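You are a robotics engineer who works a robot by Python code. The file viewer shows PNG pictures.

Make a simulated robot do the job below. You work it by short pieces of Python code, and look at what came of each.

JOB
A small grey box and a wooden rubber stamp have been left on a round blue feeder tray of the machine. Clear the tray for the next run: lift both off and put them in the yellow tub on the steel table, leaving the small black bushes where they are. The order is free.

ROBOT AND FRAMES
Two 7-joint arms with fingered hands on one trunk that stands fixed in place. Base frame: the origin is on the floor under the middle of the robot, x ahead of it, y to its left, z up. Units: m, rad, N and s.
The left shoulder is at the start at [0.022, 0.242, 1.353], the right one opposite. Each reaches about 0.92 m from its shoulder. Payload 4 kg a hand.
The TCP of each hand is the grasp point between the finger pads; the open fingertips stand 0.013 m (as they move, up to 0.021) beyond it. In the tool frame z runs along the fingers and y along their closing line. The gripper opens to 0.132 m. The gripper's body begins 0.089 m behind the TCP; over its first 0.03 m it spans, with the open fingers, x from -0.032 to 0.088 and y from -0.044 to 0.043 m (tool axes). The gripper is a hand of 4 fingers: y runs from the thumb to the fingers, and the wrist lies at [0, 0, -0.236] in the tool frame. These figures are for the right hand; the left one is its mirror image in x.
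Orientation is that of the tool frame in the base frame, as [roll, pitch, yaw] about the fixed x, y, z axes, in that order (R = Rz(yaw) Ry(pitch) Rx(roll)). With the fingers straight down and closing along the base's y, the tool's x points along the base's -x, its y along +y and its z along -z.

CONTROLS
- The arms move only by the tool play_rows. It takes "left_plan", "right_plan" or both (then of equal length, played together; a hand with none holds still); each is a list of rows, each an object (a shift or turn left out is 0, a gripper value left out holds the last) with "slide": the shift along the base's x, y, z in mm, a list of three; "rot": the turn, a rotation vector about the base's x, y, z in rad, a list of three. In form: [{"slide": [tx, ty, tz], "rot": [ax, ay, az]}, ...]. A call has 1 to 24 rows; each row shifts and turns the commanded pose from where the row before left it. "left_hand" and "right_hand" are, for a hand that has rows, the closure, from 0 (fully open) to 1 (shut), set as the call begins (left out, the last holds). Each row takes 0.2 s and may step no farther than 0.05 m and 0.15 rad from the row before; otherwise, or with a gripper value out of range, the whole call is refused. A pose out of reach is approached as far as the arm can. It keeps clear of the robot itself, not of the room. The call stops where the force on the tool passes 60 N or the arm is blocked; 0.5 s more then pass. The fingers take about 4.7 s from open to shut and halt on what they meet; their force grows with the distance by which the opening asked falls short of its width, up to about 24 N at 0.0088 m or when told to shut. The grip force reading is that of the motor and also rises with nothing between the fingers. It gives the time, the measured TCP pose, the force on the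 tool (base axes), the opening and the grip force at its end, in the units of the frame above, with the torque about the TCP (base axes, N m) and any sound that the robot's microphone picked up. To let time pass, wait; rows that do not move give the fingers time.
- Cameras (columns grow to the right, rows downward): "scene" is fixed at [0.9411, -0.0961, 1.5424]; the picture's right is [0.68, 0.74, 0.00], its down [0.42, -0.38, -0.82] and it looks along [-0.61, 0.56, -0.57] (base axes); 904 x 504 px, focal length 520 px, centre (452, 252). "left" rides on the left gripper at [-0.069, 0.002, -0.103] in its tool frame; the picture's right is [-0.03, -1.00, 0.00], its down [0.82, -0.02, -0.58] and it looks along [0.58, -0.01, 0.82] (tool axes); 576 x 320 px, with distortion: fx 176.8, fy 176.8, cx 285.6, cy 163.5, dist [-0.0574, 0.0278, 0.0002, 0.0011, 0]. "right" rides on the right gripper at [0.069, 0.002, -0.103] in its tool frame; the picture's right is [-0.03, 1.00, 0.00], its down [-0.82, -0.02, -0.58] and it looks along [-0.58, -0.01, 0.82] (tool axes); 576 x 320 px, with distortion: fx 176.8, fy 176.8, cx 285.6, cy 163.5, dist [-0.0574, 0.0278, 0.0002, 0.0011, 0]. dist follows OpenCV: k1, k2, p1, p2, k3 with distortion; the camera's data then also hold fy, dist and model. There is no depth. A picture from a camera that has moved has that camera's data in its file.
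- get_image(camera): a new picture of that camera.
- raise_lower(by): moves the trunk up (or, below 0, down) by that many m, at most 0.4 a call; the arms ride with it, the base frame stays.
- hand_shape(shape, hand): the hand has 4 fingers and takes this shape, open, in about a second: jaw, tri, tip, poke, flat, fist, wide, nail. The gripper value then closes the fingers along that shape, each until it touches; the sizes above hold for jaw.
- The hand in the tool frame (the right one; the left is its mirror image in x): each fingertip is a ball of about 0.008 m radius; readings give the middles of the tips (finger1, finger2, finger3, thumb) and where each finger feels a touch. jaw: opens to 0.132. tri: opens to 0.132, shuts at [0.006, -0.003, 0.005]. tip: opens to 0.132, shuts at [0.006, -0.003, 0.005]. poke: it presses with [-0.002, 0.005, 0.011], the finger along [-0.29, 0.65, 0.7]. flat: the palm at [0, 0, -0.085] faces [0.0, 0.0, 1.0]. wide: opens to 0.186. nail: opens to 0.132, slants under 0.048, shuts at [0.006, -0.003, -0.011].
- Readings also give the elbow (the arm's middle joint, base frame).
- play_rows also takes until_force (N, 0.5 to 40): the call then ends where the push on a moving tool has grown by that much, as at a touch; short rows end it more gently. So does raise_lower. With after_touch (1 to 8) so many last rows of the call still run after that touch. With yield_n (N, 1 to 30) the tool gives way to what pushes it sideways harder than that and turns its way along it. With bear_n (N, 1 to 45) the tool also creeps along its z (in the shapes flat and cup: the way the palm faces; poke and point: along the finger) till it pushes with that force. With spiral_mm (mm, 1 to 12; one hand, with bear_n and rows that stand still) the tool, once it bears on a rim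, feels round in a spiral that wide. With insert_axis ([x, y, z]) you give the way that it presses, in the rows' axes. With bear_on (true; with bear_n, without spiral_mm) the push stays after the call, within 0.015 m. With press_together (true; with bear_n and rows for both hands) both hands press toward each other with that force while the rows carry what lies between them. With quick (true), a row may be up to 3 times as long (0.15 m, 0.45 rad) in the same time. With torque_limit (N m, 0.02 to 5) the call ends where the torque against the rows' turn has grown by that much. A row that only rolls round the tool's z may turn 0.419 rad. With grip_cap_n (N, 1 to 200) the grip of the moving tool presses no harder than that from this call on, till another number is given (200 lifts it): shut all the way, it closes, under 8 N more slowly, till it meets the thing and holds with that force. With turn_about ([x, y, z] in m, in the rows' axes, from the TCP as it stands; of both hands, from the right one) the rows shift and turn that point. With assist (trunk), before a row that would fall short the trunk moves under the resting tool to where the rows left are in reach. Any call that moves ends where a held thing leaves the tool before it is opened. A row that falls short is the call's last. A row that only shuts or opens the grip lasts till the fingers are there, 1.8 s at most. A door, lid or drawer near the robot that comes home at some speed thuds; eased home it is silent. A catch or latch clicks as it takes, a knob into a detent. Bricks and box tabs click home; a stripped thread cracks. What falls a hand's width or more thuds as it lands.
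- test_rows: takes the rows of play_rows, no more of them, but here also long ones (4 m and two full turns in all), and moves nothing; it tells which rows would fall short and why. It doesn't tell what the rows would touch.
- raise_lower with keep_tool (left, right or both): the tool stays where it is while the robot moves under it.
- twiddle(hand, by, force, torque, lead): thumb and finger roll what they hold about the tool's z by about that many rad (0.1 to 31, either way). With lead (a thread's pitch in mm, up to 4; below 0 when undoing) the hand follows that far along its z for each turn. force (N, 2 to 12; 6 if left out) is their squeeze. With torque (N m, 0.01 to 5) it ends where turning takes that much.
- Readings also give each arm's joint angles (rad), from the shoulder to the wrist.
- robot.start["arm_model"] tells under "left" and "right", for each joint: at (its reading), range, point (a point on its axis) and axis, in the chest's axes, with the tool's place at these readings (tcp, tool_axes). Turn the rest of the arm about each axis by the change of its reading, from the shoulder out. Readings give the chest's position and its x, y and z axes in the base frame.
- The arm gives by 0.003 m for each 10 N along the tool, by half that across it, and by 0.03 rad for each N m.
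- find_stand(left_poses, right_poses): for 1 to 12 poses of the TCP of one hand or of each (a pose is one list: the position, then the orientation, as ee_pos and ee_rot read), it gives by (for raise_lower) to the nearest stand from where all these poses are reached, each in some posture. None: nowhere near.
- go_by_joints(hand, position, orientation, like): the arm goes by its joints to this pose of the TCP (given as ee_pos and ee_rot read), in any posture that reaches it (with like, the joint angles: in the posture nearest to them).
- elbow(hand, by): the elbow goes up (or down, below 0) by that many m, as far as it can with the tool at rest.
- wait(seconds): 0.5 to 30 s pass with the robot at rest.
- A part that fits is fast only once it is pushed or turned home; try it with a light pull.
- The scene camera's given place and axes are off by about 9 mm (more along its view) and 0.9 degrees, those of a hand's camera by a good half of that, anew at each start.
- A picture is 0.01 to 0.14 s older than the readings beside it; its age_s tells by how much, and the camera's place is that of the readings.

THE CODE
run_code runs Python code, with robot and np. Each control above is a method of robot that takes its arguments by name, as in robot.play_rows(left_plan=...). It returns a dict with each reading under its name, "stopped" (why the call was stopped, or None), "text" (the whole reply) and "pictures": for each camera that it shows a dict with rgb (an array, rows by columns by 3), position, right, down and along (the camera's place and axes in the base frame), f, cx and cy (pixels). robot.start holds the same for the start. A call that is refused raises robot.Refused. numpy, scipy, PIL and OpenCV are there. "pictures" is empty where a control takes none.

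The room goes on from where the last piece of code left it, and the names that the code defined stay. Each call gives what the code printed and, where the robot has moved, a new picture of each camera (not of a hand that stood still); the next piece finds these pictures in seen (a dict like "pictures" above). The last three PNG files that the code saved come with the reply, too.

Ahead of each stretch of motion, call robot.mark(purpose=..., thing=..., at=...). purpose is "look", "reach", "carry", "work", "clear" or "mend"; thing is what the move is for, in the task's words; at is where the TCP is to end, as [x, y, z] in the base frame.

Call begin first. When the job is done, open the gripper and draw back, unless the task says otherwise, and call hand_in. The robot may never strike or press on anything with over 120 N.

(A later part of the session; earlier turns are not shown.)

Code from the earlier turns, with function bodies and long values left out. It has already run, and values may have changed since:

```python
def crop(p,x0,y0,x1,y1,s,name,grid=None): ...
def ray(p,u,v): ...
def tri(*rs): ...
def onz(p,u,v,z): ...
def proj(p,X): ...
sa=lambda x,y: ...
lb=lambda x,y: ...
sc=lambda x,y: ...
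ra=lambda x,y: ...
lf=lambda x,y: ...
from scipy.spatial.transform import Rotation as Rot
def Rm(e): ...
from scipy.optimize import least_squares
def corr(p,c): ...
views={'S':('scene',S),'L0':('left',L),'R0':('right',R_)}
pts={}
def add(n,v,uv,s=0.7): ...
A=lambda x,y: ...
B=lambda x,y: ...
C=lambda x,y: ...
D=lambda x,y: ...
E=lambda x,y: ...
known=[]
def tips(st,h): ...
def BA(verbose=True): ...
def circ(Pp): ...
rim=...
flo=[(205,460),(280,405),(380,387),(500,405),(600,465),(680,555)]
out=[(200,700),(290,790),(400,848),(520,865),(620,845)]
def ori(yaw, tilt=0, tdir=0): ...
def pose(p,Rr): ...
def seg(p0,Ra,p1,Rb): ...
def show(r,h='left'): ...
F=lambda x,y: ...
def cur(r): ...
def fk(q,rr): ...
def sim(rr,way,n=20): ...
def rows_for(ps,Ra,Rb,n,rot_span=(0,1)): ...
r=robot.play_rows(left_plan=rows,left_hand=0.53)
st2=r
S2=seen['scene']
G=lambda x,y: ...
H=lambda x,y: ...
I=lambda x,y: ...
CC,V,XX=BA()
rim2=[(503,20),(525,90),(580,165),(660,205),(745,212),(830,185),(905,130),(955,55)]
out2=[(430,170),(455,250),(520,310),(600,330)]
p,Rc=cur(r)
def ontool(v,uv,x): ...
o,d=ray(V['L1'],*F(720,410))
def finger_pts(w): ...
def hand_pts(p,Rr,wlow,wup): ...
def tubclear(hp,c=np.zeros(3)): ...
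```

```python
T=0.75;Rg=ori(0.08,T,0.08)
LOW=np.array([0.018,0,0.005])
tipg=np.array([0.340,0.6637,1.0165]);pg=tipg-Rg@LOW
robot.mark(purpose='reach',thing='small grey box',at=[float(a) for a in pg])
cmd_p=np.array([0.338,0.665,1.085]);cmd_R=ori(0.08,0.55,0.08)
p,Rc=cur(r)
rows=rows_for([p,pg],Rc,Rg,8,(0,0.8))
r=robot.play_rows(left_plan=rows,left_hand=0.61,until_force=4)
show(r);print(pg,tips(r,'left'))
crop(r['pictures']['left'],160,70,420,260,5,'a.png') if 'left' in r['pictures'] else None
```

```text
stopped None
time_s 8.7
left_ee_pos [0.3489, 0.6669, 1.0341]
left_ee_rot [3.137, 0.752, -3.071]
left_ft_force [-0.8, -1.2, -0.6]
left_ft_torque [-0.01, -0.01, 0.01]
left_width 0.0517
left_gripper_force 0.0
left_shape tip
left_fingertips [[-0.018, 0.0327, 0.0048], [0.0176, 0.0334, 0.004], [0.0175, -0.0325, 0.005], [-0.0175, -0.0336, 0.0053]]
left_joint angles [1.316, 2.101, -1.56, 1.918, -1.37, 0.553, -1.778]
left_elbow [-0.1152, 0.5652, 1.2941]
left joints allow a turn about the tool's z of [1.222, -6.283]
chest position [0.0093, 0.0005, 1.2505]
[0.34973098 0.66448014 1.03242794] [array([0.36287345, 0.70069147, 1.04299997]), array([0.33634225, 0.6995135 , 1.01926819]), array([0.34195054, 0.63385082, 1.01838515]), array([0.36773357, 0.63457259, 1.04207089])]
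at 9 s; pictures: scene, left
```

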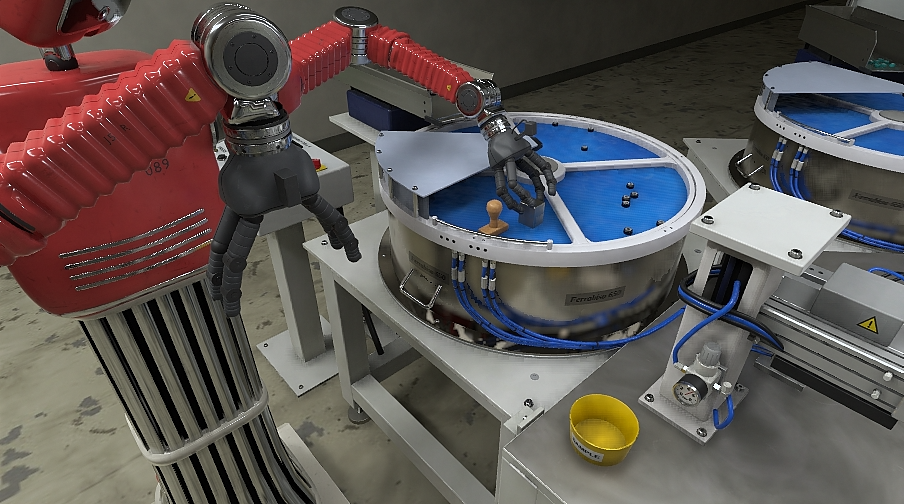

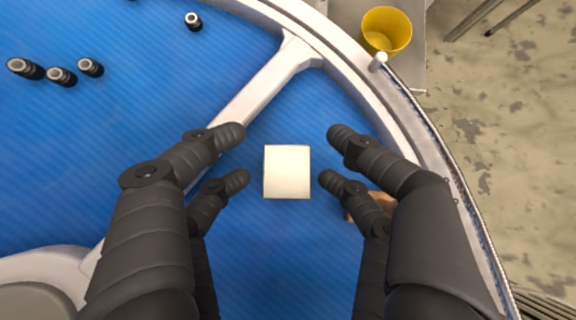

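```python
cmd_p=cmd_p+sum(np.array(x['slide']) for x in rows)/1000
for x in rows: cmd_R=Rot.from_rotvec(x['rot']).as_matrix()@cmd_R
print(cmd_p,Rot.from_matrix(cmd_R).as_euler('xyz'))
st3=r;views['L3']=('left',seen['left']);S3=seen['scene']
crop(seen['left'],160,90,420,260,5,'a.png')
crop(seen['left'],310,0,450,100,9,'b.png')
crop(S3,465,80,585,245,7,'c.png')
```

```text
[0.34983098 0.66638014 1.03442794] [ 3.14119427  0.7530003  -3.06578794]
at 9 s; pictures: a.png, b.png, c.png
```

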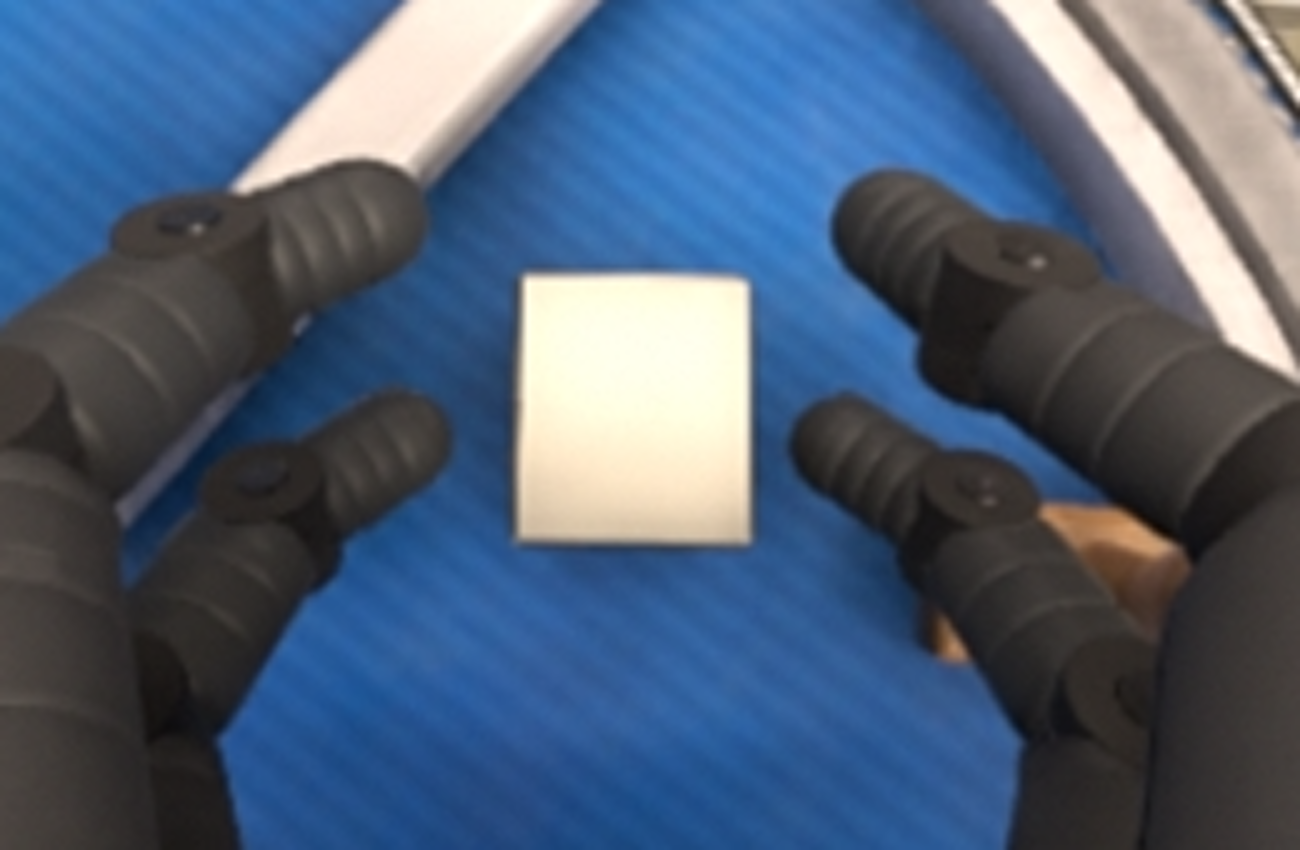

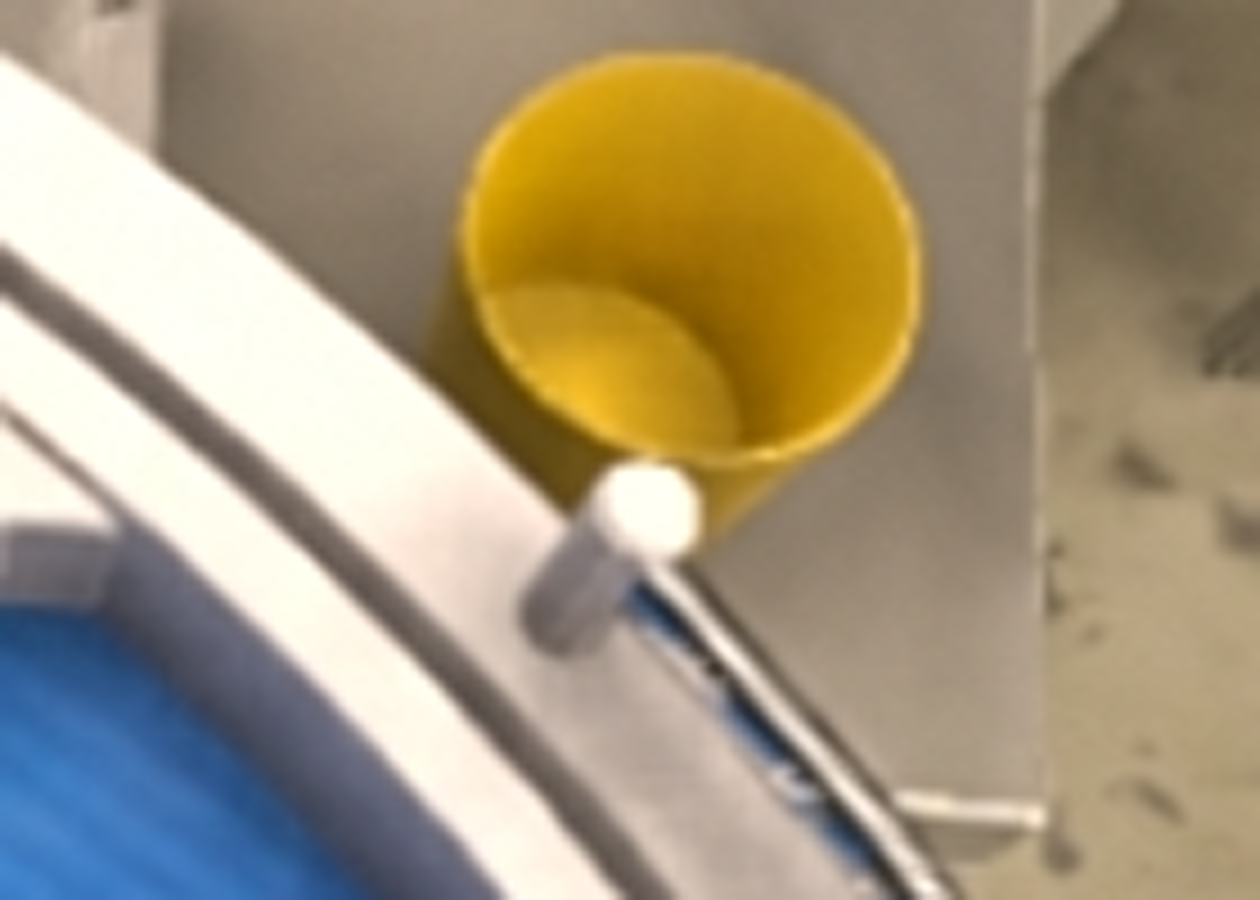

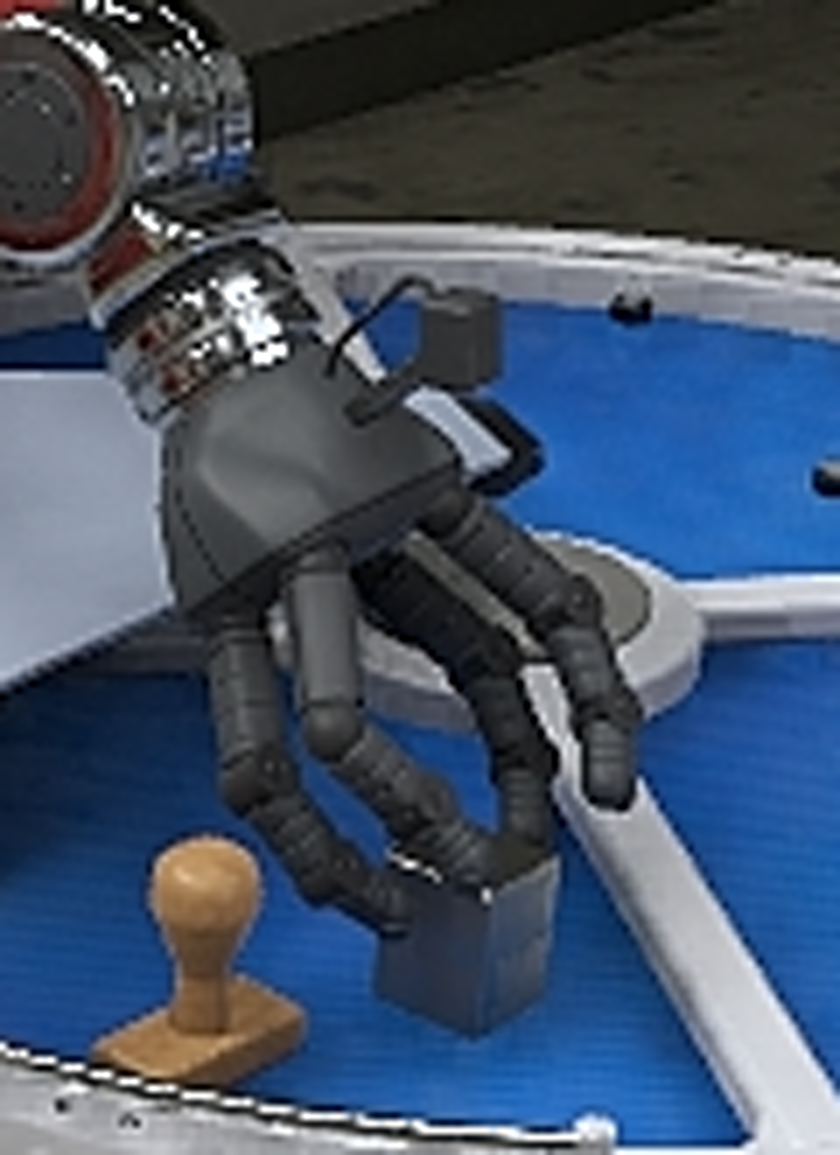

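```python
for n,uv in [('++',(522,273)),('+-',(751,278)),('--',(752,545)),('-+',(515,543))]: add(n,'L3',G(*uv))
add('post','L3',H(648,510));add('table corner','L3',H(1045,820))
CC,V,XX=BA(False)
bc=np.mean([XX[n] for n in('++','+-','--','-+')],0);print(bc,[XX[n].round(4) for n in('++','+-','--','-+','bot+-','bot--','knob','table corner')])
def go(via,Rb,n,rot_span=(0,1),**kw):
    global cmd_p,cmd_R,r
    rows=rows_for([cmd_p]+list(via),cmd_R,Rb,n,rot_span)
    r=robot.play_rows(left_plan=rows,**kw)
    if r['stopped']: cmd_p,cmd_R=cur(r)
    else: cmd_p,cmd_R=np.array(via[-1],float),Rb
    return r
tipg=bc+[-0.0035,0,-0.009];pg=tipg-Rg@LOW
assert np.linalg.norm(pg-cmd_p)<0.007
go([pg],Rg,7,left_hand=0.83,grip_cap_n=16)
print(r['text'])
```

```text
[0.34282264 0.6643827  1.02428297] [array([0.3608, 0.6824, 1.0242]), array([0.3634, 0.649 , 1.0241]), array([0.3249, 0.6463, 1.0251]), array([0.3223, 0.6798, 1.0238]), array([0.3627, 0.6503, 0.9751]), array([0.325 , 0.6476, 0.9762]), array([0.319 , 0.5763, 1.0355]), array([0.5913, 0.3369, 0.7686])]
time_s: 11.4
left_ee_pos: [0.3489, 0.6654, 1.0322]
left_ee_rot: [3.133, 0.75, -3.072]
left_ft_force: [1.0, 0.4, 3.0]
left_ft_torque: [0.01, 0.06, 0.02]
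left_width: 0.0256
left_gripper_force: 12.4
left_shape: tip
left_fingertips: [[-0.0184, 0.0033, -0.0021], [0.0174, 0.0234, 0.0044], [0.0176, -0.0224, 0.0046], [-0.0179, -0.0092, 0.0003]]
left_touch: [-, [0.0182, 0.0178, 0.0048], [0.0186, -0.017, 0.004], -]
left_joint angles: [1.312, 2.1, -1.564, 1.918, -1.375, 0.545, -1.775]
left_elbow: [-0.1133, 0.5651, 1.2932]
right_ee_pos: [0.4639, 0.0859, 1.1957]
right_ee_rot: [-3.141, -0.002, 3.141]
right_ft_force: [-0.1, 0.1, -0.1]
right_ft_torque: [0.04, 0.0, 0.01]
right_width: 0.132
right_gripper_force: 0.1
right_shape: jaw
right_fingertips: [[0.0188, 0.0746, 0.0054], [-0.0177, 0.0737, 0.0051], [-0.0182, -0.0748, 0.0056], [0.0186, -0.0731, 0.005]]
right_joint angles: [1.698, -0.044, -1.14, 1.326, 1.559, -2.007, -0.182]
right_elbow: [0.3792, -0.1976, 1.2971]
left joints allow a turn about the tool's z of: [1.222, -6.283]
trunk travel left (down, up): [-0.478, 0.277]
chest position: [0.0093, 0.0003, 1.2505]
chest axes: [[0.9993, 0.0, -0.0362], [0.0, 1.0, 0.0001], [0.0362, -0.0001, 0.9993]]
at 11 s; pictures: scene, left
```

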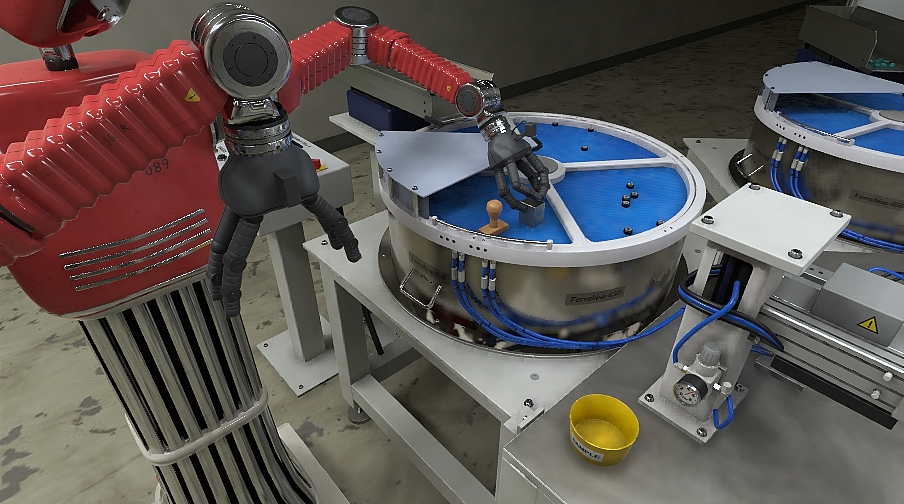

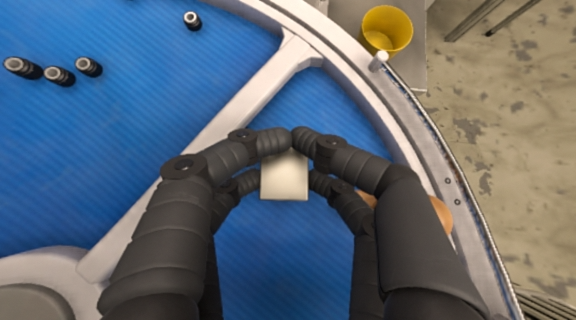

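```python
st4=r;L4=seen['left']
robot.mark(purpose='carry',thing='small grey box',at=[0.718,0.476,0.83])
go([cmd_p+[0.002,0.002,0.04],cmd_p+[0.02,0.0,0.085]],Rg,8)
show(r)
Rp=ori(0.33,T,0.33)
sim(r,[cur(r),(np.array([0.5,0.55,1.115]),ori(0.2,T,0.2)),(np.array([0.66,0.47,1.03]),Rp),(np.array([0.715,0.475,0.92]),Rp),(np.array([0.718,0.476,0.828]),Rp)])
```

```text
stopped None
time_s 13.5
left_ee_pos [0.3686, 0.6648, 1.1153]
left_ee_rot [3.135, 0.75, -3.07]
left_ft_force [0.4, 0.1, -0.1]
left_ft_torque [0.02, -0.02, -0.01]
left_width 0.0301
left_gripper_force 11.8
left_shape tip
left_fingertips [[-0.0179, 0.0126, 0.0015], [0.0187, 0.0239, 0.005], [0.0177, -0.023, 0.0055], [-0.018, -0.0169, 0.003]]
left_touch [None, [0.0177, 0.0182, 0.0049], [0.0179, -0.0171, 0.0044], None]
left_joint angles [1.307, 2.082, -1.314, 1.894, -1.344, 0.775, -1.71]
left_elbow [-0.1103, 0.568, 1.3014]
left joints allow a turn about the tool's z of [1.222, -6.283]
chest position [0.0094, 0.0005, 1.2505]
[0.5   0.55  1.115] elbow [0.025 0.597 1.269] wrist [0.342 0.518 1.288] [ 1.2   1.68 -1.09  2.   -1.93  0.99 -0.91]
[0.66 0.47 1.03] elbow [0.205 0.544 1.188] wrist [0.508 0.418 1.203] [ 1.19  1.09 -1.14  1.63 -2.33  1.14 -0.64]
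[0.715 0.475 0.92 ] elbow [0.248 0.5   1.143] wrist [0.563 0.423 1.093] [ 1.1   0.89 -1.2   1.26 -2.42  0.9  -0.67]
[0.718 0.476 0.828] elbow [0.258 0.47  1.105] wrist [0.566 0.424 1.001] [ 1.    0.78 -1.23  1.05 -2.5   0.71 -0.64]
at 14 s; pictures: scene, left
```

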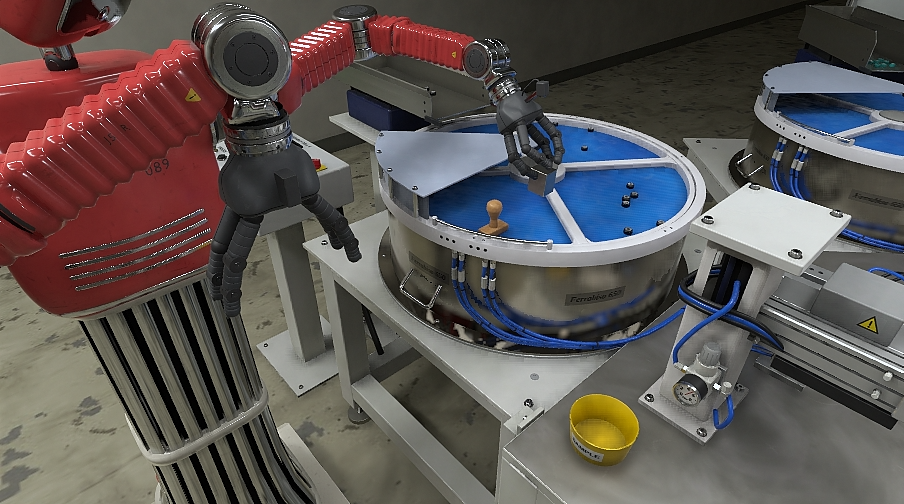

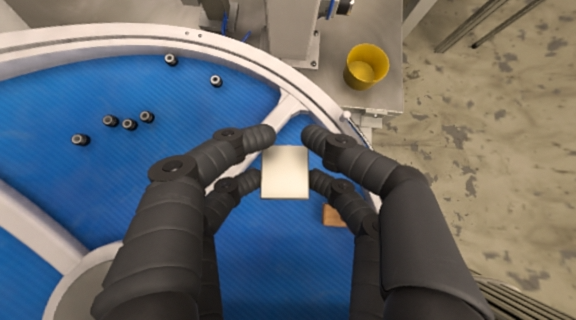

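```python
st5=r;views['L5']=('left',seen['left'])
go([[0.5,0.56,1.115],[0.62,0.48,1.07],[0.69,0.468,0.995]],Rp,18)
show(r)
st6=r
```

```text
stopped None
time_s 18.6
left_ee_pos [0.6887, 0.4669, 0.995]
left_ee_rot [3.137, 0.751, -2.821]
left_ft_force [0.1, 0.3, -0.7]
left_ft_torque [0.0, -0.02, 0.02]
left_width 0.0235
left_gripper_force 0.1
left_shape tip
left_fingertips [[-0.0178, 0.0189, 0.0052], [0.0175, 0.0234, 0.0056], [0.0177, -0.0229, 0.0058], [-0.0178, -0.0187, 0.0051]]
left_touch [None, [0.0184, 0.018, 0.0057], [0.0179, -0.0174, 0.0054], None]
left_joint angles [1.175, 1.011, -1.175, 1.496, -2.37, 1.063, -0.656]
left_elbow [0.2265, 0.5275, 1.1727]
left joints allow a turn about the tool's z of [2.618, -4.189]
chest position [0.0105, 0.0002, 1.2519]
at 19 s; pictures: scene, left
```

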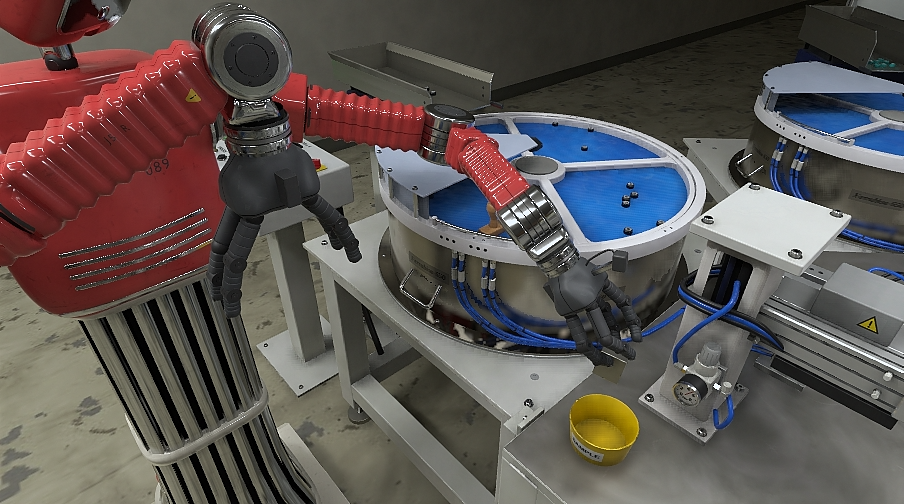

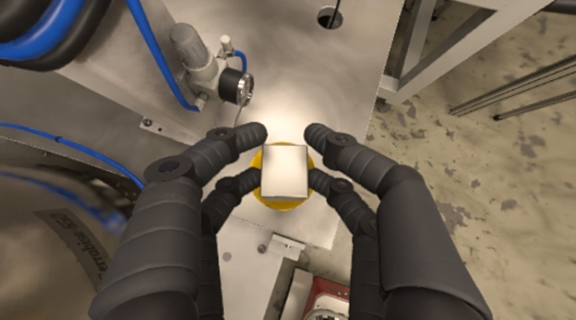

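```python
views['L6']=('left',seen['left']);S6=seen['scene']
crop(seen['left'],200,110,360,270,7,'a.png')
crop(views['L5'][1],300,25,440,135,9,'b.png')
crop(S6,530,250,680,480,5,'c.png')
def elbow_sim(rr,by):
    q=np.array(rr['left_joint angles']);pt,Rt,ps,_=fk(q,rr);z0=ps[3][2]
    for i in range(400):
        p,Rr,ps,axs=fk(q,rr)
        if ps[3][2]-z0>=by: break
        J=np.r_[np.cross(axs,p-ps).T,axs.T];e=np.r_[pt-p,Rot.from_matrix(Rt@Rr.T).as_rotvec()]
        nv=np.linalg.svd(J)[2][-1];dz=np.cross(axs[:3],ps[3]-ps[:3])[:,2]@nv[:3]
        q=q+np.linalg.pinv(J)@e+0.01*np.sign(dz)*nv
    o=dict(rr);o['left_joint angles']=q;return o
for by in (0.1,0.14,0.17):
    o=elbow_sim(r,by);print(by,o['left_joint angles'].round(2))
    sim(o,[cur(r),(np.array([0.718,0.476,0.825]),Rp),(np.array([0.62,0.48,1.1]),Rp),(np.array([0.32,0.576,1.12]),ori(0,0.6,0)),(np.array([0.32,0.576,1.04]),ori(0,0.6,0)),(np.array([0.62,0.48,1.1]),ori(0.33,0.6,0.33)),(np.array([0.68,0.46,0.83]),ori(0.33,0.6,0.33))])
```

```text
0.1 [ 1.78  0.99 -2.06  1.5  -2.19  0.8  -0.38]
[0.718 0.476 0.825] elbow [0.298 0.464 1.183] wrist [0.566 0.424 0.998] [ 1.41  0.75 -2.07  1.04 -2.32  0.48 -0.21]
[0.62 0.48 1.1 ] elbow [0.171 0.565 1.299] wrist [0.468 0.428 1.273] [ 2.01  1.22 -2.02  1.78 -2.09  1.04 -0.51]
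[0.32  0.576 1.12 ] elbow [-0.101  0.559  1.159] wrist [0.187 0.576 1.315] [ 2.2   2.13 -1.69  2.17 -1.64  1.47 -1.53]
[0.32  0.576 1.04 ] elbow [-0.126  0.542  1.141] wrist [0.187 0.576 1.235] [ 2.18  2.22 -1.89  2.18 -1.76  1.28 -1.58]
[0.62 0.48 1.1 ] elbow [0.188 0.552 1.324] wrist [0.494 0.437 1.295] [ 2.12  1.13 -2.14  1.66 -1.84  1.06 -0.64]
[0.68 0.46 0.83] elbow [0.294 0.476 1.216] wrist [0.554 0.417 1.025] [ 1.54  0.79 -2.2   1.19 -2.06  0.55 -0.34]
0.14 [ 1.97  0.91 -2.39  1.5  -2.13  0.67 -0.25]
[0.718 0.476 0.825] elbow [0.313 0.451 1.205] wrist [0.566 0.424 0.998] [ 1.51  0.69 -2.33  1.04 -2.3   0.4  -0.04]
[0.62 0.48 1.1 ] elbow [0.173 0.555 1.341] wrist [0.468 0.428 1.273] [ 2.29  1.14 -2.4   1.78 -2.03  0.91 -0.42]
[0.32  0.576 1.12 ] elbow [-0.063  0.551  1.104] wrist [0.187 0.576 1.315] [ 2.57  2.17 -1.87  2.17 -1.74  1.69 -1.55]
[0.32  0.576 1.04 ] elbow [-0.091  0.522  1.07 ] wrist [0.187 0.576 1.235] [ 2.53  2.31 -2.02  2.18 -1.86  1.54 -1.65]
[0.62 0.48 1.1 ] elbow [0.192 0.53  1.383] wrist [0.494 0.437 1.295] [ 2.41  0.99 -2.58  1.66 -1.69  0.86 -0.59]
[0.68 0.46 0.83] elbow [0.315 0.453 1.247] wrist [0.554 0.417 1.025] [ 1.68  0.69 -2.52  1.19 -1.97  0.41 -0.2 ]
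0.17 [ 2.08  0.81 -2.61  1.5  -2.09  0.56 -0.14]
[0.718 0.476 0.825] elbow [0.323 0.439 1.218] wrist [0.566 0.424 0.998] [ 1.57  0.64 -2.48  1.04 -2.3   0.35  0.09]
[0.62 0.48 1.1 ] elbow [0.179 0.535 1.386] wrist [0.468 0.428 1.273] [ 2.47  1.01 -2.69  1.78 -1.97  0.76 -0.33]
[0.32  0.576 1.12 ] elbow [-0.022  0.539  1.065] wrist [0.187 0.576 1.315] [ 2.85  2.23 -1.99  2.17 -1.83  1.87 -1.59]
[0.32  0.576 1.04 ] elbow [-0.051  0.5    1.022] wrist [0.187 0.576 1.235] [ 2.78  2.4  -2.07  2.18 -1.96  1.74 -1.72]
[0.62 0.48 1.1 ] elbow [0.224 0.51  1.123] wrist [0.494 0.437 1.295] [ 4.04  2.25 -3.51  1.66 -2.4   1.67 -1.01]
[0.68 0.46 0.83] elbow [0.227 0.442 1.035] wrist [0.554 0.417 1.025] [ 3.82  2.5  -3.65  1.19 -2.65  1.08 -1.03]
at 19 s; pictures: a.png, b.png, c.png
```

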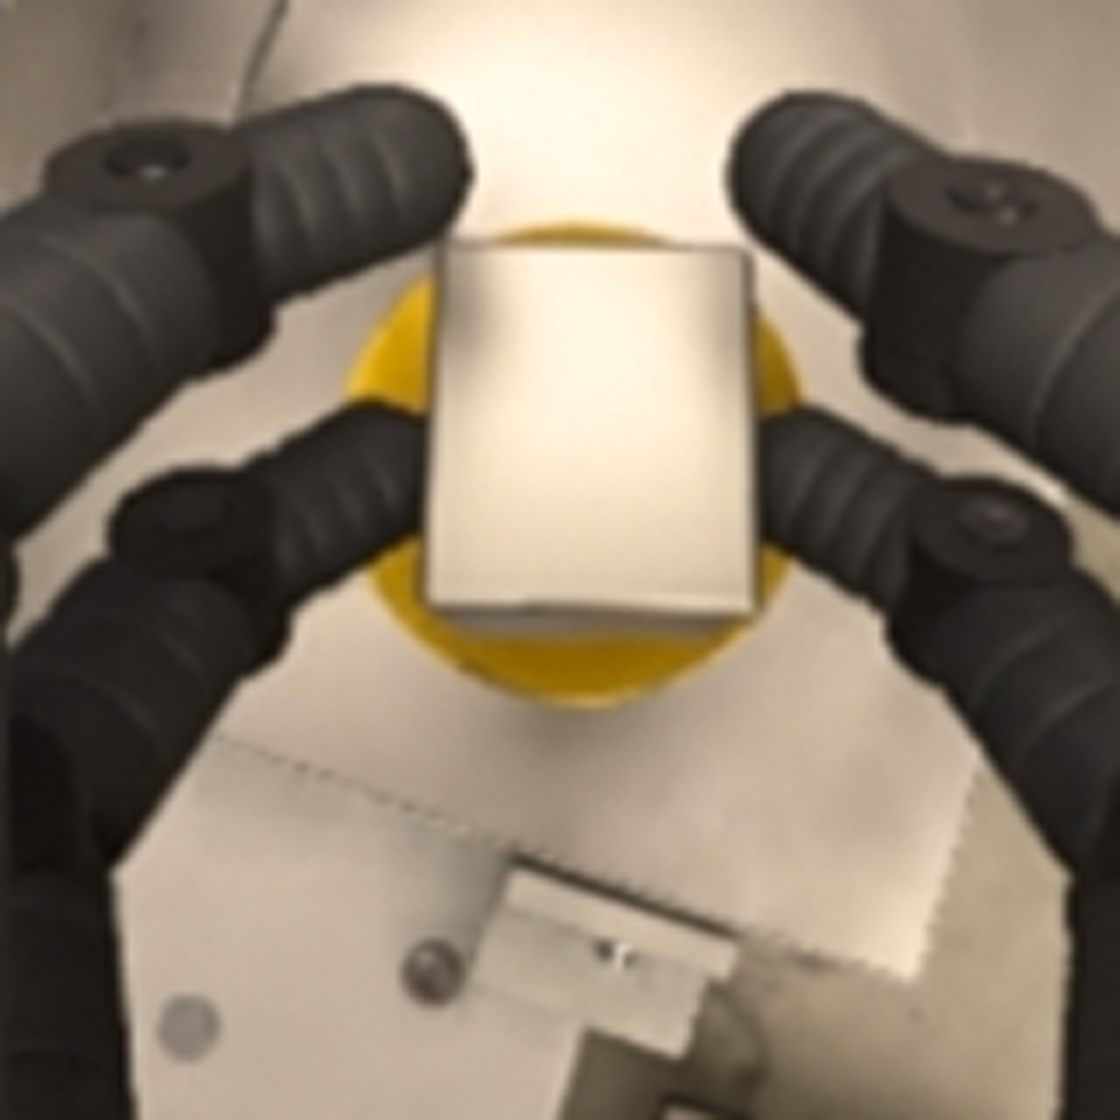

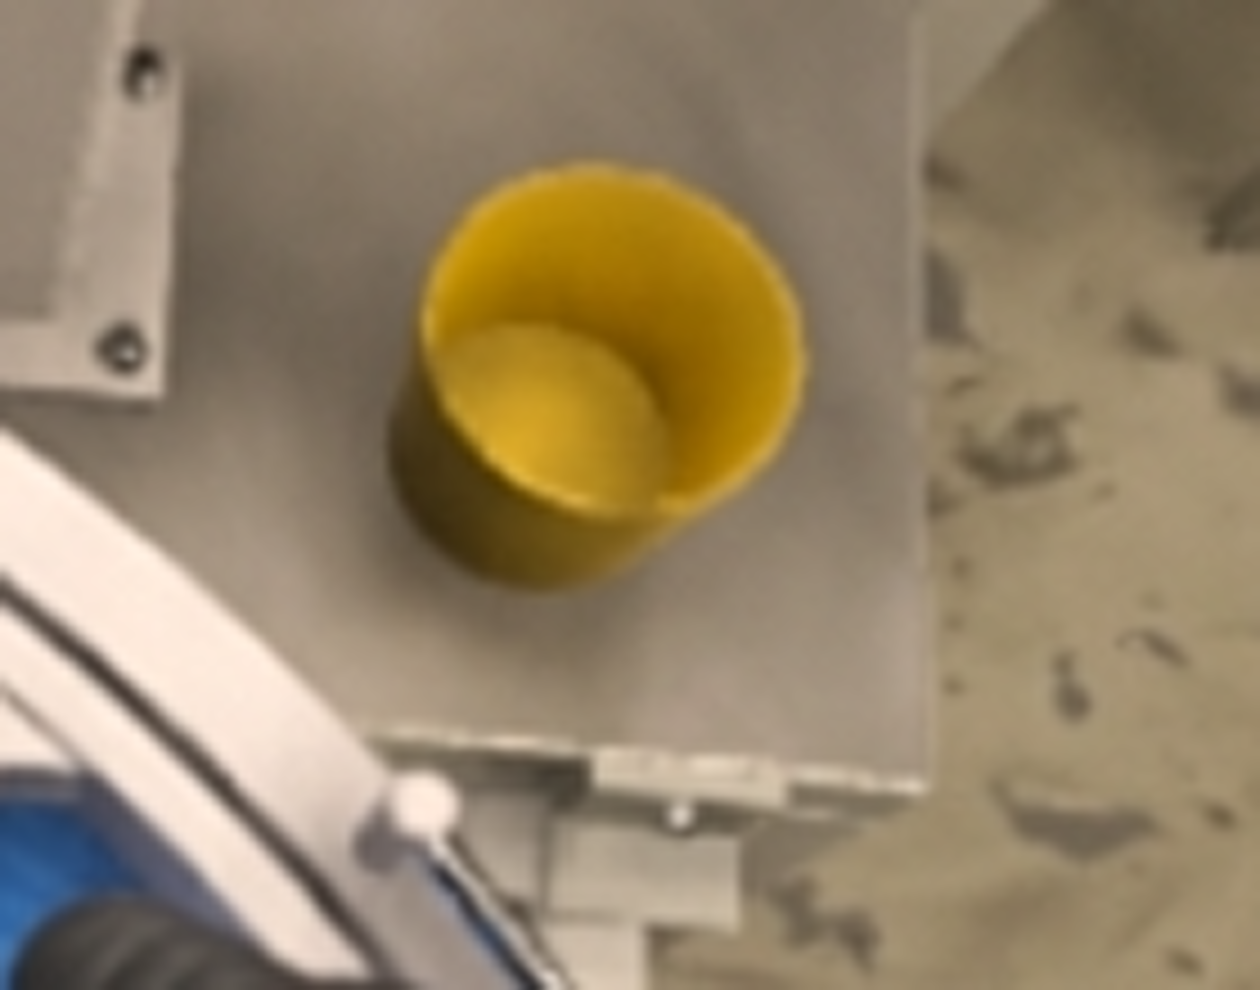

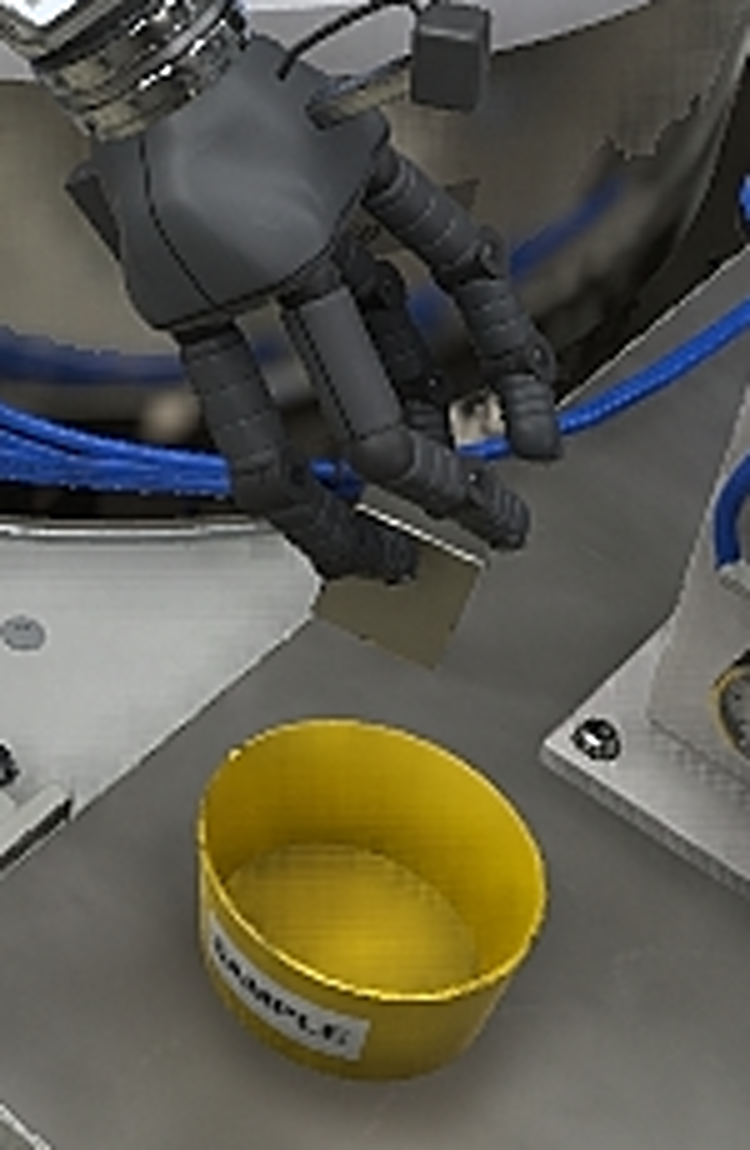

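```python
J6=lambda x,y:(200+x/7,110+y/7);H5=lambda x,y:(300+x/9,25+y/9);I6=lambda x,y:(530+x/5,250+y/5)
for n,uv in [('bolt',(434,972)),('disc',(187,1027)),('table corner',(915,980))]: add(n,'L6',J6(*uv))
add('colbolt','L6',(147,123))
for n,uv in [('colbolt',(122,347)),('colbase corner',(163,397)),('post',(423,803)),('table corner',(925,788))]: add(n,'L5',H5(*uv))
tp=tips(st6,'left')
for i,uv in [(0,(533,436)),(2,(392,557)),(3,(505,523))]: known.append(('S',tp[i],np.array(I6(*uv)),1.0))
CC,V,XX=BA()
rimobs={'S':[(555+x/10,380+y/10) for x,y in rim],'L2':[H(*a) for a in rim2],
'L3':[H(*a) for a in [(467,230),(500,135),(580,72),(680,54),(790,90),(880,175),(917,275),(890,375),(820,440),(735,458),(560,410),(490,320)]],
'L5':[H5(*a) for a in [(428,320),(455,228),(520,178),(600,167),(700,200),(775,280),(800,360),(770,445),(700,500),(610,513),(520,480),(450,405)]],
'L6':[J6(*a) for a in [(352,390),(380,322),(425,275),(520,232),(580,224),(650,236),(770,320),(797,390),(792,560),(750,622),(670,683),(580,703),(480,672),(400,615),(365,570)]]}
floobs={'S':[(555+x/10,380+y/10) for x,y in flo],'L3':[H(*a) for a in [(500,288),(580,282),(660,310),(720,370),(738,430)]],'L5':[H5(*a) for a in [(460,335),(530,322),(600,345),(655,400),(668,460)]]}
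def fitc(obs,x0):
    def f(x): return [np.linalg.norm((lambda o,d:o+d*(x[2]-o[2])/d[2])(*ray(V[v],*uv))[:2]-x[:2])-x[3] for v in obs for uv in obs[v]]
    o=least_squares(f,x0);return o.x.round(4),np.std(o.fun).round(4)
rimf=fitc(rimobs,[0.69,0.467,0.828,0.055]);print(rimf,fitc(floobs,[0.69,0.467,0.77,0.047]))
for v in rimobs: print(v,circ([onz(V[v],*uv,rimf[0][2]) for uv in rimobs[v]]))
p,Rc=cur(r);ztop=p[2]+(1.0243-1.0322)
bt=np.array([onz(V['L6'],*J6(*a),ztop) for a in [(440,243),(752,250),(758,615),(425,608)]]);print(bt,bt.mean(0),bt.mean(0)-p)
```

```text
[[ 0.0022  0.0013  0.004   0.0097 -0.0111 -0.0075]
 [-0.0004 -0.003   0.0061 -0.0033  0.0128  0.0053]
 [ 0.0031 -0.0002 -0.0074  0.0013  0.0113  0.0062]] 171.53561239963284
knob [0.3187 0.5767 1.0356] [0.2, 0.5, 0.3]
++ [0.3605 0.6825 1.025 ] [0.7, 0.4, 0.3, 1.3, 0.5]
+- [0.3632 0.6492 1.0248] [0.1, 1.4, 0.2, 1.4, 0.8]
-- [0.3248 0.6464 1.0259] [0.3, 0.1, 1.4, 0.7]
-+ [0.3221 0.6798 1.0245] [0.5, 0.8, 0.9, 0.7]
bot+- [0.3623 0.651  0.9753] [0.2, 0.4, 0.4]
bot-- [0.3245 0.6484 0.9763] [0.2, 0.5, 0.5]
stampbase++ [0.3336 0.6056 0.9915] [0.3, 0.4, 0.5]
plate [0.2236 0.4714 1.0577] [0.5, 0.8, 0.8]
table corner [0.5918 0.3381 0.7685] [0.8, 0.7, 0.7, 0.9, 1.3, 0.2, 0.2]
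bolt [0.543  0.4604 0.7431] [0.4, 0.1, 0.2, 0.5]
disc [0.505  0.522  0.7403] [0.2, 0.3, 0.4, 0.4, 0.2]
colbolt [0.7026 0.6085 0.7834] [1.1, 0.2, 0.4, 72.2, 0.8]
colbase corner [0.6903 0.5923 0.7809] [0.5, 0.3, 0.9, 0.4, 0.4]
top bolt [0.7018 0.6164 1.1587] [0.2, 0.2]
top corner [0.6875 0.599  1.1533] [0.3, 0.3]
top bolt2 [0.8197 0.6166 1.1586] [0.2, 0.3]
top bolt3 [0.8204 0.7761 1.1586] [0.0, 0.0]
post [0.4537 0.5884 1.0129] [0.2, 1.2, 1.6, 1.0, 0.6]
b1 [0.438  0.8724 0.9893] [0.2, 0.1]
b2 [0.4243 0.8963 0.9884] [0.4, 0.1]
pb1 [0.1929 0.4778 1.0634] [0.3, 0.7, 0.4]
pb2 [0.088  0.4911 1.0634] [0.2, 0.2]
pb3 [-0.0115  0.5335  1.0616] [0.1, 0.1]
post2 [0.242  0.4851 1.0138] [0.0, 0.0]
gauge [0.7737 0.5482 0.9039] [0.5, 0.3]
(array([0.6911, 0.4698, 0.8238, 0.0551]), np.float64(0.0011)) (array([0.6911, 0.4704, 0.77  , 0.0466]), np.float64(0.0009))
S (array([0.6904, 0.4698]), np.float64(0.055), np.float64(0.0007))
L2 (array([0.6939, 0.4694]), np.float64(0.0563), np.float64(0.0006))
L3 (array([0.6896, 0.4709]), np.float64(0.0549), np.float64(0.0008))
L5 (array([0.6922, 0.4693]), np.float64(0.0555), np.float64(0.0007))
L6 (array([0.6914, 0.4696]), np.float64(0.0553), np.float64(0.0007))
[[0.6968 0.4876 0.9871]
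 [0.7069 0.457  0.9871]
 [0.6718 0.4447 0.9871]
 [0.6616 0.4762 0.9871]] [0.684275 0.466375 0.9871  ] [-0.004425 -0.000525 -0.0079  ]
at 19 s; pictures: none, as the robot has not moved
```

```python
pts['colbolt']=[a for a in pts['colbolt'] if a[0]!='L6']
CC,V,XX=BA(False)
rimf=fitc(rimobs,[0.69,0.467,0.828,0.055]);print(rimf)
hx,hy,hz=0.0193,0.0168,0.0487
def boxpts(x):
    Q=Rot.from_euler('xyz',x[3:]).as_matrix()
    return lambda a,b,c:x[:3]+Q@[a*hx,b*hy,-c*hz]
ob=[('L6',(1,1,0),J6(440,243)),('L6',(1,-1,0),J6(754,250)),('L6',(-1,-1,0),J6(760,615)),('L6',(-1,1,0),J6(423,608)),('S',(1,-1,0),I6(486,563)),('S',(1,-1,1),I6(435,668)),('S',(-1,-1,1),I6(310,615)),('S',(-1,-1,0),I6(357,505))]
o=least_squares(lambda x:np.concatenate([proj(V[v],boxpts(x)(*k))-uv for v,k,uv in ob]),[0.684,0.466,0.987,0,0,0.33]);print(o.x.round(4),o.fun.round(1));bx=o.x
print('bottom centre',boxpts(bx)(0,0,1))
g=robot.get_image(camera='left');crop(g['pictures']['left'],200,110,360,270,7,'a.png')
```

```text
(array([0.6908, 0.4695, 0.8235, 0.0551]), np.float64(0.0011))
[ 0.6849  0.4665  0.9843 -0.011   0.1206  0.3189] [ 0.1  0.1 -0.1 -0.1 -0.  -0.2  0.1  0.1 -0.4 -0.1 -0.1  0.5  0.5 -0.5
 -0.  -0.1]
bottom centre [0.67951111 0.46418947 0.93599178]
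at 19 s; pictures: a.png
```

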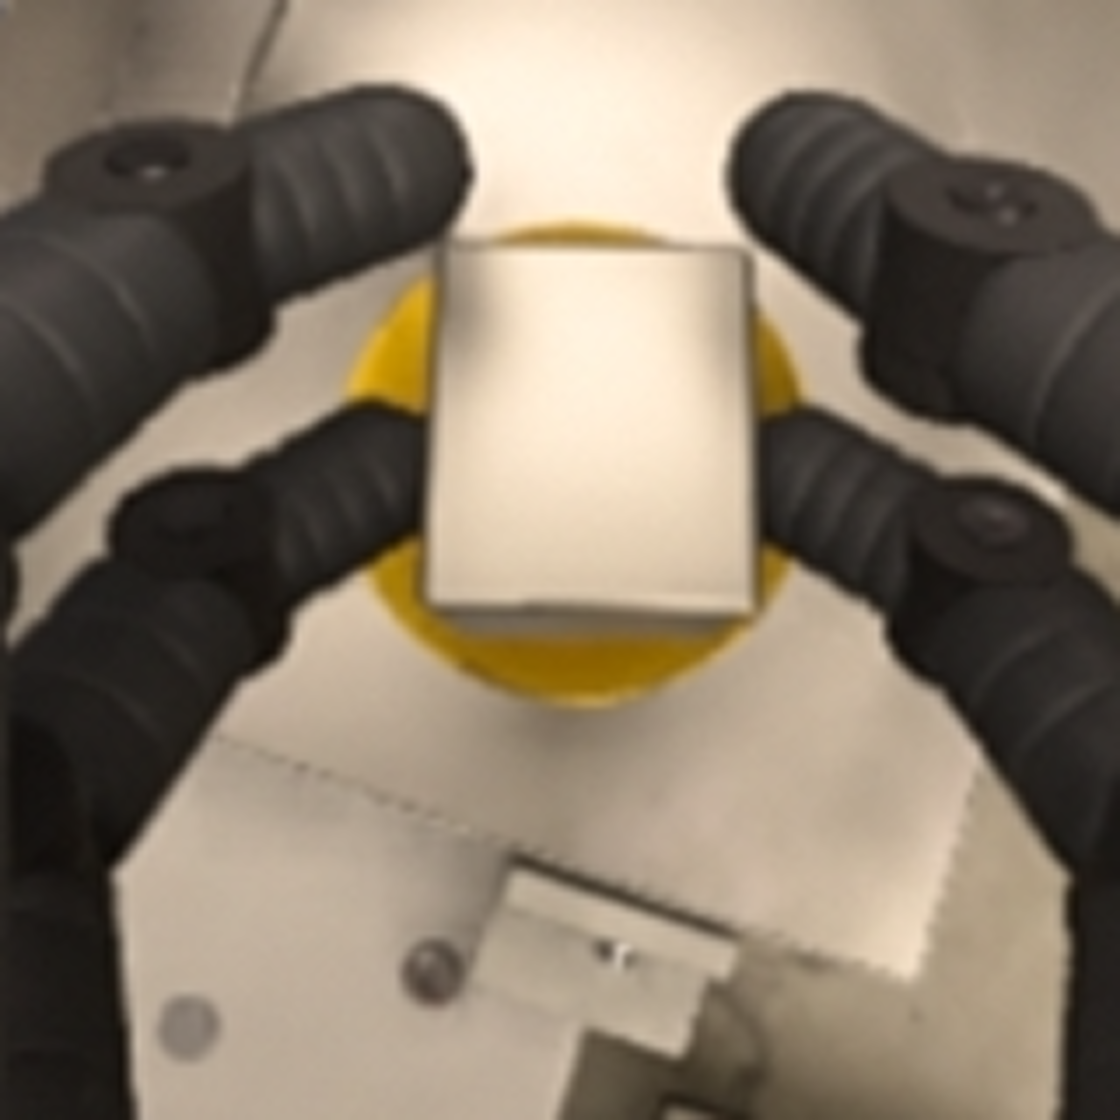

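```python
robot.mark(purpose='carry',thing='small grey box',at=[0.720,0.479,0.831])
r=robot.elbow(hand='left',by=0.085)
show(r)
assert r['left_elbow'][2]>1.24 and not r['stopped']
go([[0.714,0.477,0.945],[0.7205,0.4792,0.888]],Rp,9)
show(r)
```

```text
stopped None
time_s 20.5
left_ee_pos [0.6883, 0.4669, 0.9953]
left_ee_rot [3.137, 0.751, -2.821]
left_ft_force [-0.4, -0.2, -0.6]
left_ft_torque [0.01, 0.0, -0.05]
left_width 0.0231
left_gripper_force 0.0
left_shape tip
left_fingertips [[-0.0178, 0.0189, 0.0052], [0.0175, 0.0234, 0.0056], [0.0179, -0.0218, 0.0055], [-0.0178, -0.0187, 0.0051]]
left_touch [None, [0.0185, 0.0176, 0.0056], [0.0181, -0.0167, 0.006], None]
left_joint angles [1.693, 1.016, -1.934, 1.497, -2.21, 0.843, -0.421]
left_elbow [0.2408, 0.5281, 1.2586]
chest position [0.0104, 0.0003, 1.2515]
stopped None
time_s 22.8
left_ee_pos [0.7208, 0.479, 0.8877]
left_ee_rot [3.137, 0.751, -2.821]
left_ft_force [-0.5, -0.4, -0.6]
left_ft_torque [0.04, -0.01, -0.02]
left_width 0.0231
left_gripper_force 0.1
left_shape tip
left_fingertips [[-0.0178, 0.0189, 0.0052], [0.0181, 0.0221, 0.0064], [0.0179, -0.0218, 0.0055], [-0.0178, -0.0187, 0.0051]]
left_touch [None, [0.0176, 0.0174, 0.0066], [0.0169, -0.0177, 0.0058], None]
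left_joint angles [1.484, 0.852, -1.96, 1.185, -2.258, 0.614, -0.368]
left_elbow [0.28, 0.488, 1.2084]
left joints allow a turn about the tool's z of [2.967, -4.189]
chest position [0.0105, 0.0002, 1.2514]
at 23 s; pictures: scene, left
```

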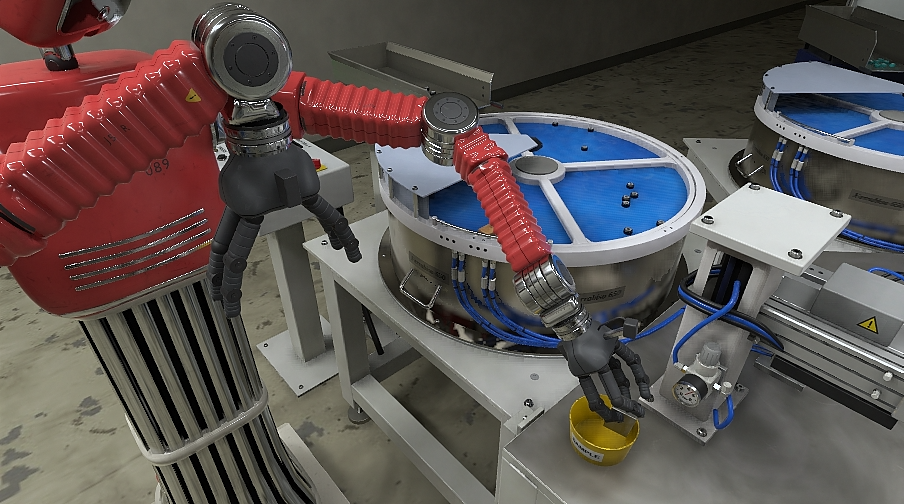

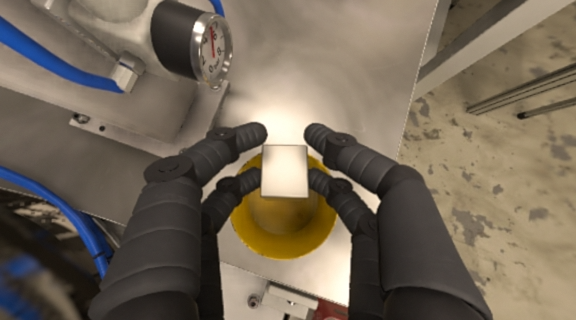

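```python
st7=r;views['L7']=('left',seen['left']);S7=seen['scene'];V['L7']=corr(seen['left'],CC['left'])
crop(seen['left'],200,110,360,270,7,'a.png')
crop(S7,555,370,665,480,10,'c.png')
sim(r,[cur(r),(np.array([0.7205,0.4792,0.826]),Rp)])
```

```text
[0.72  0.479 0.826] elbow [0.293 0.467 1.172] wrist [0.568 0.427 0.999] [ 1.35  0.77 -1.96  1.02 -2.32  0.51 -0.3 ]
at 23 s; pictures: a.png, c.png
```

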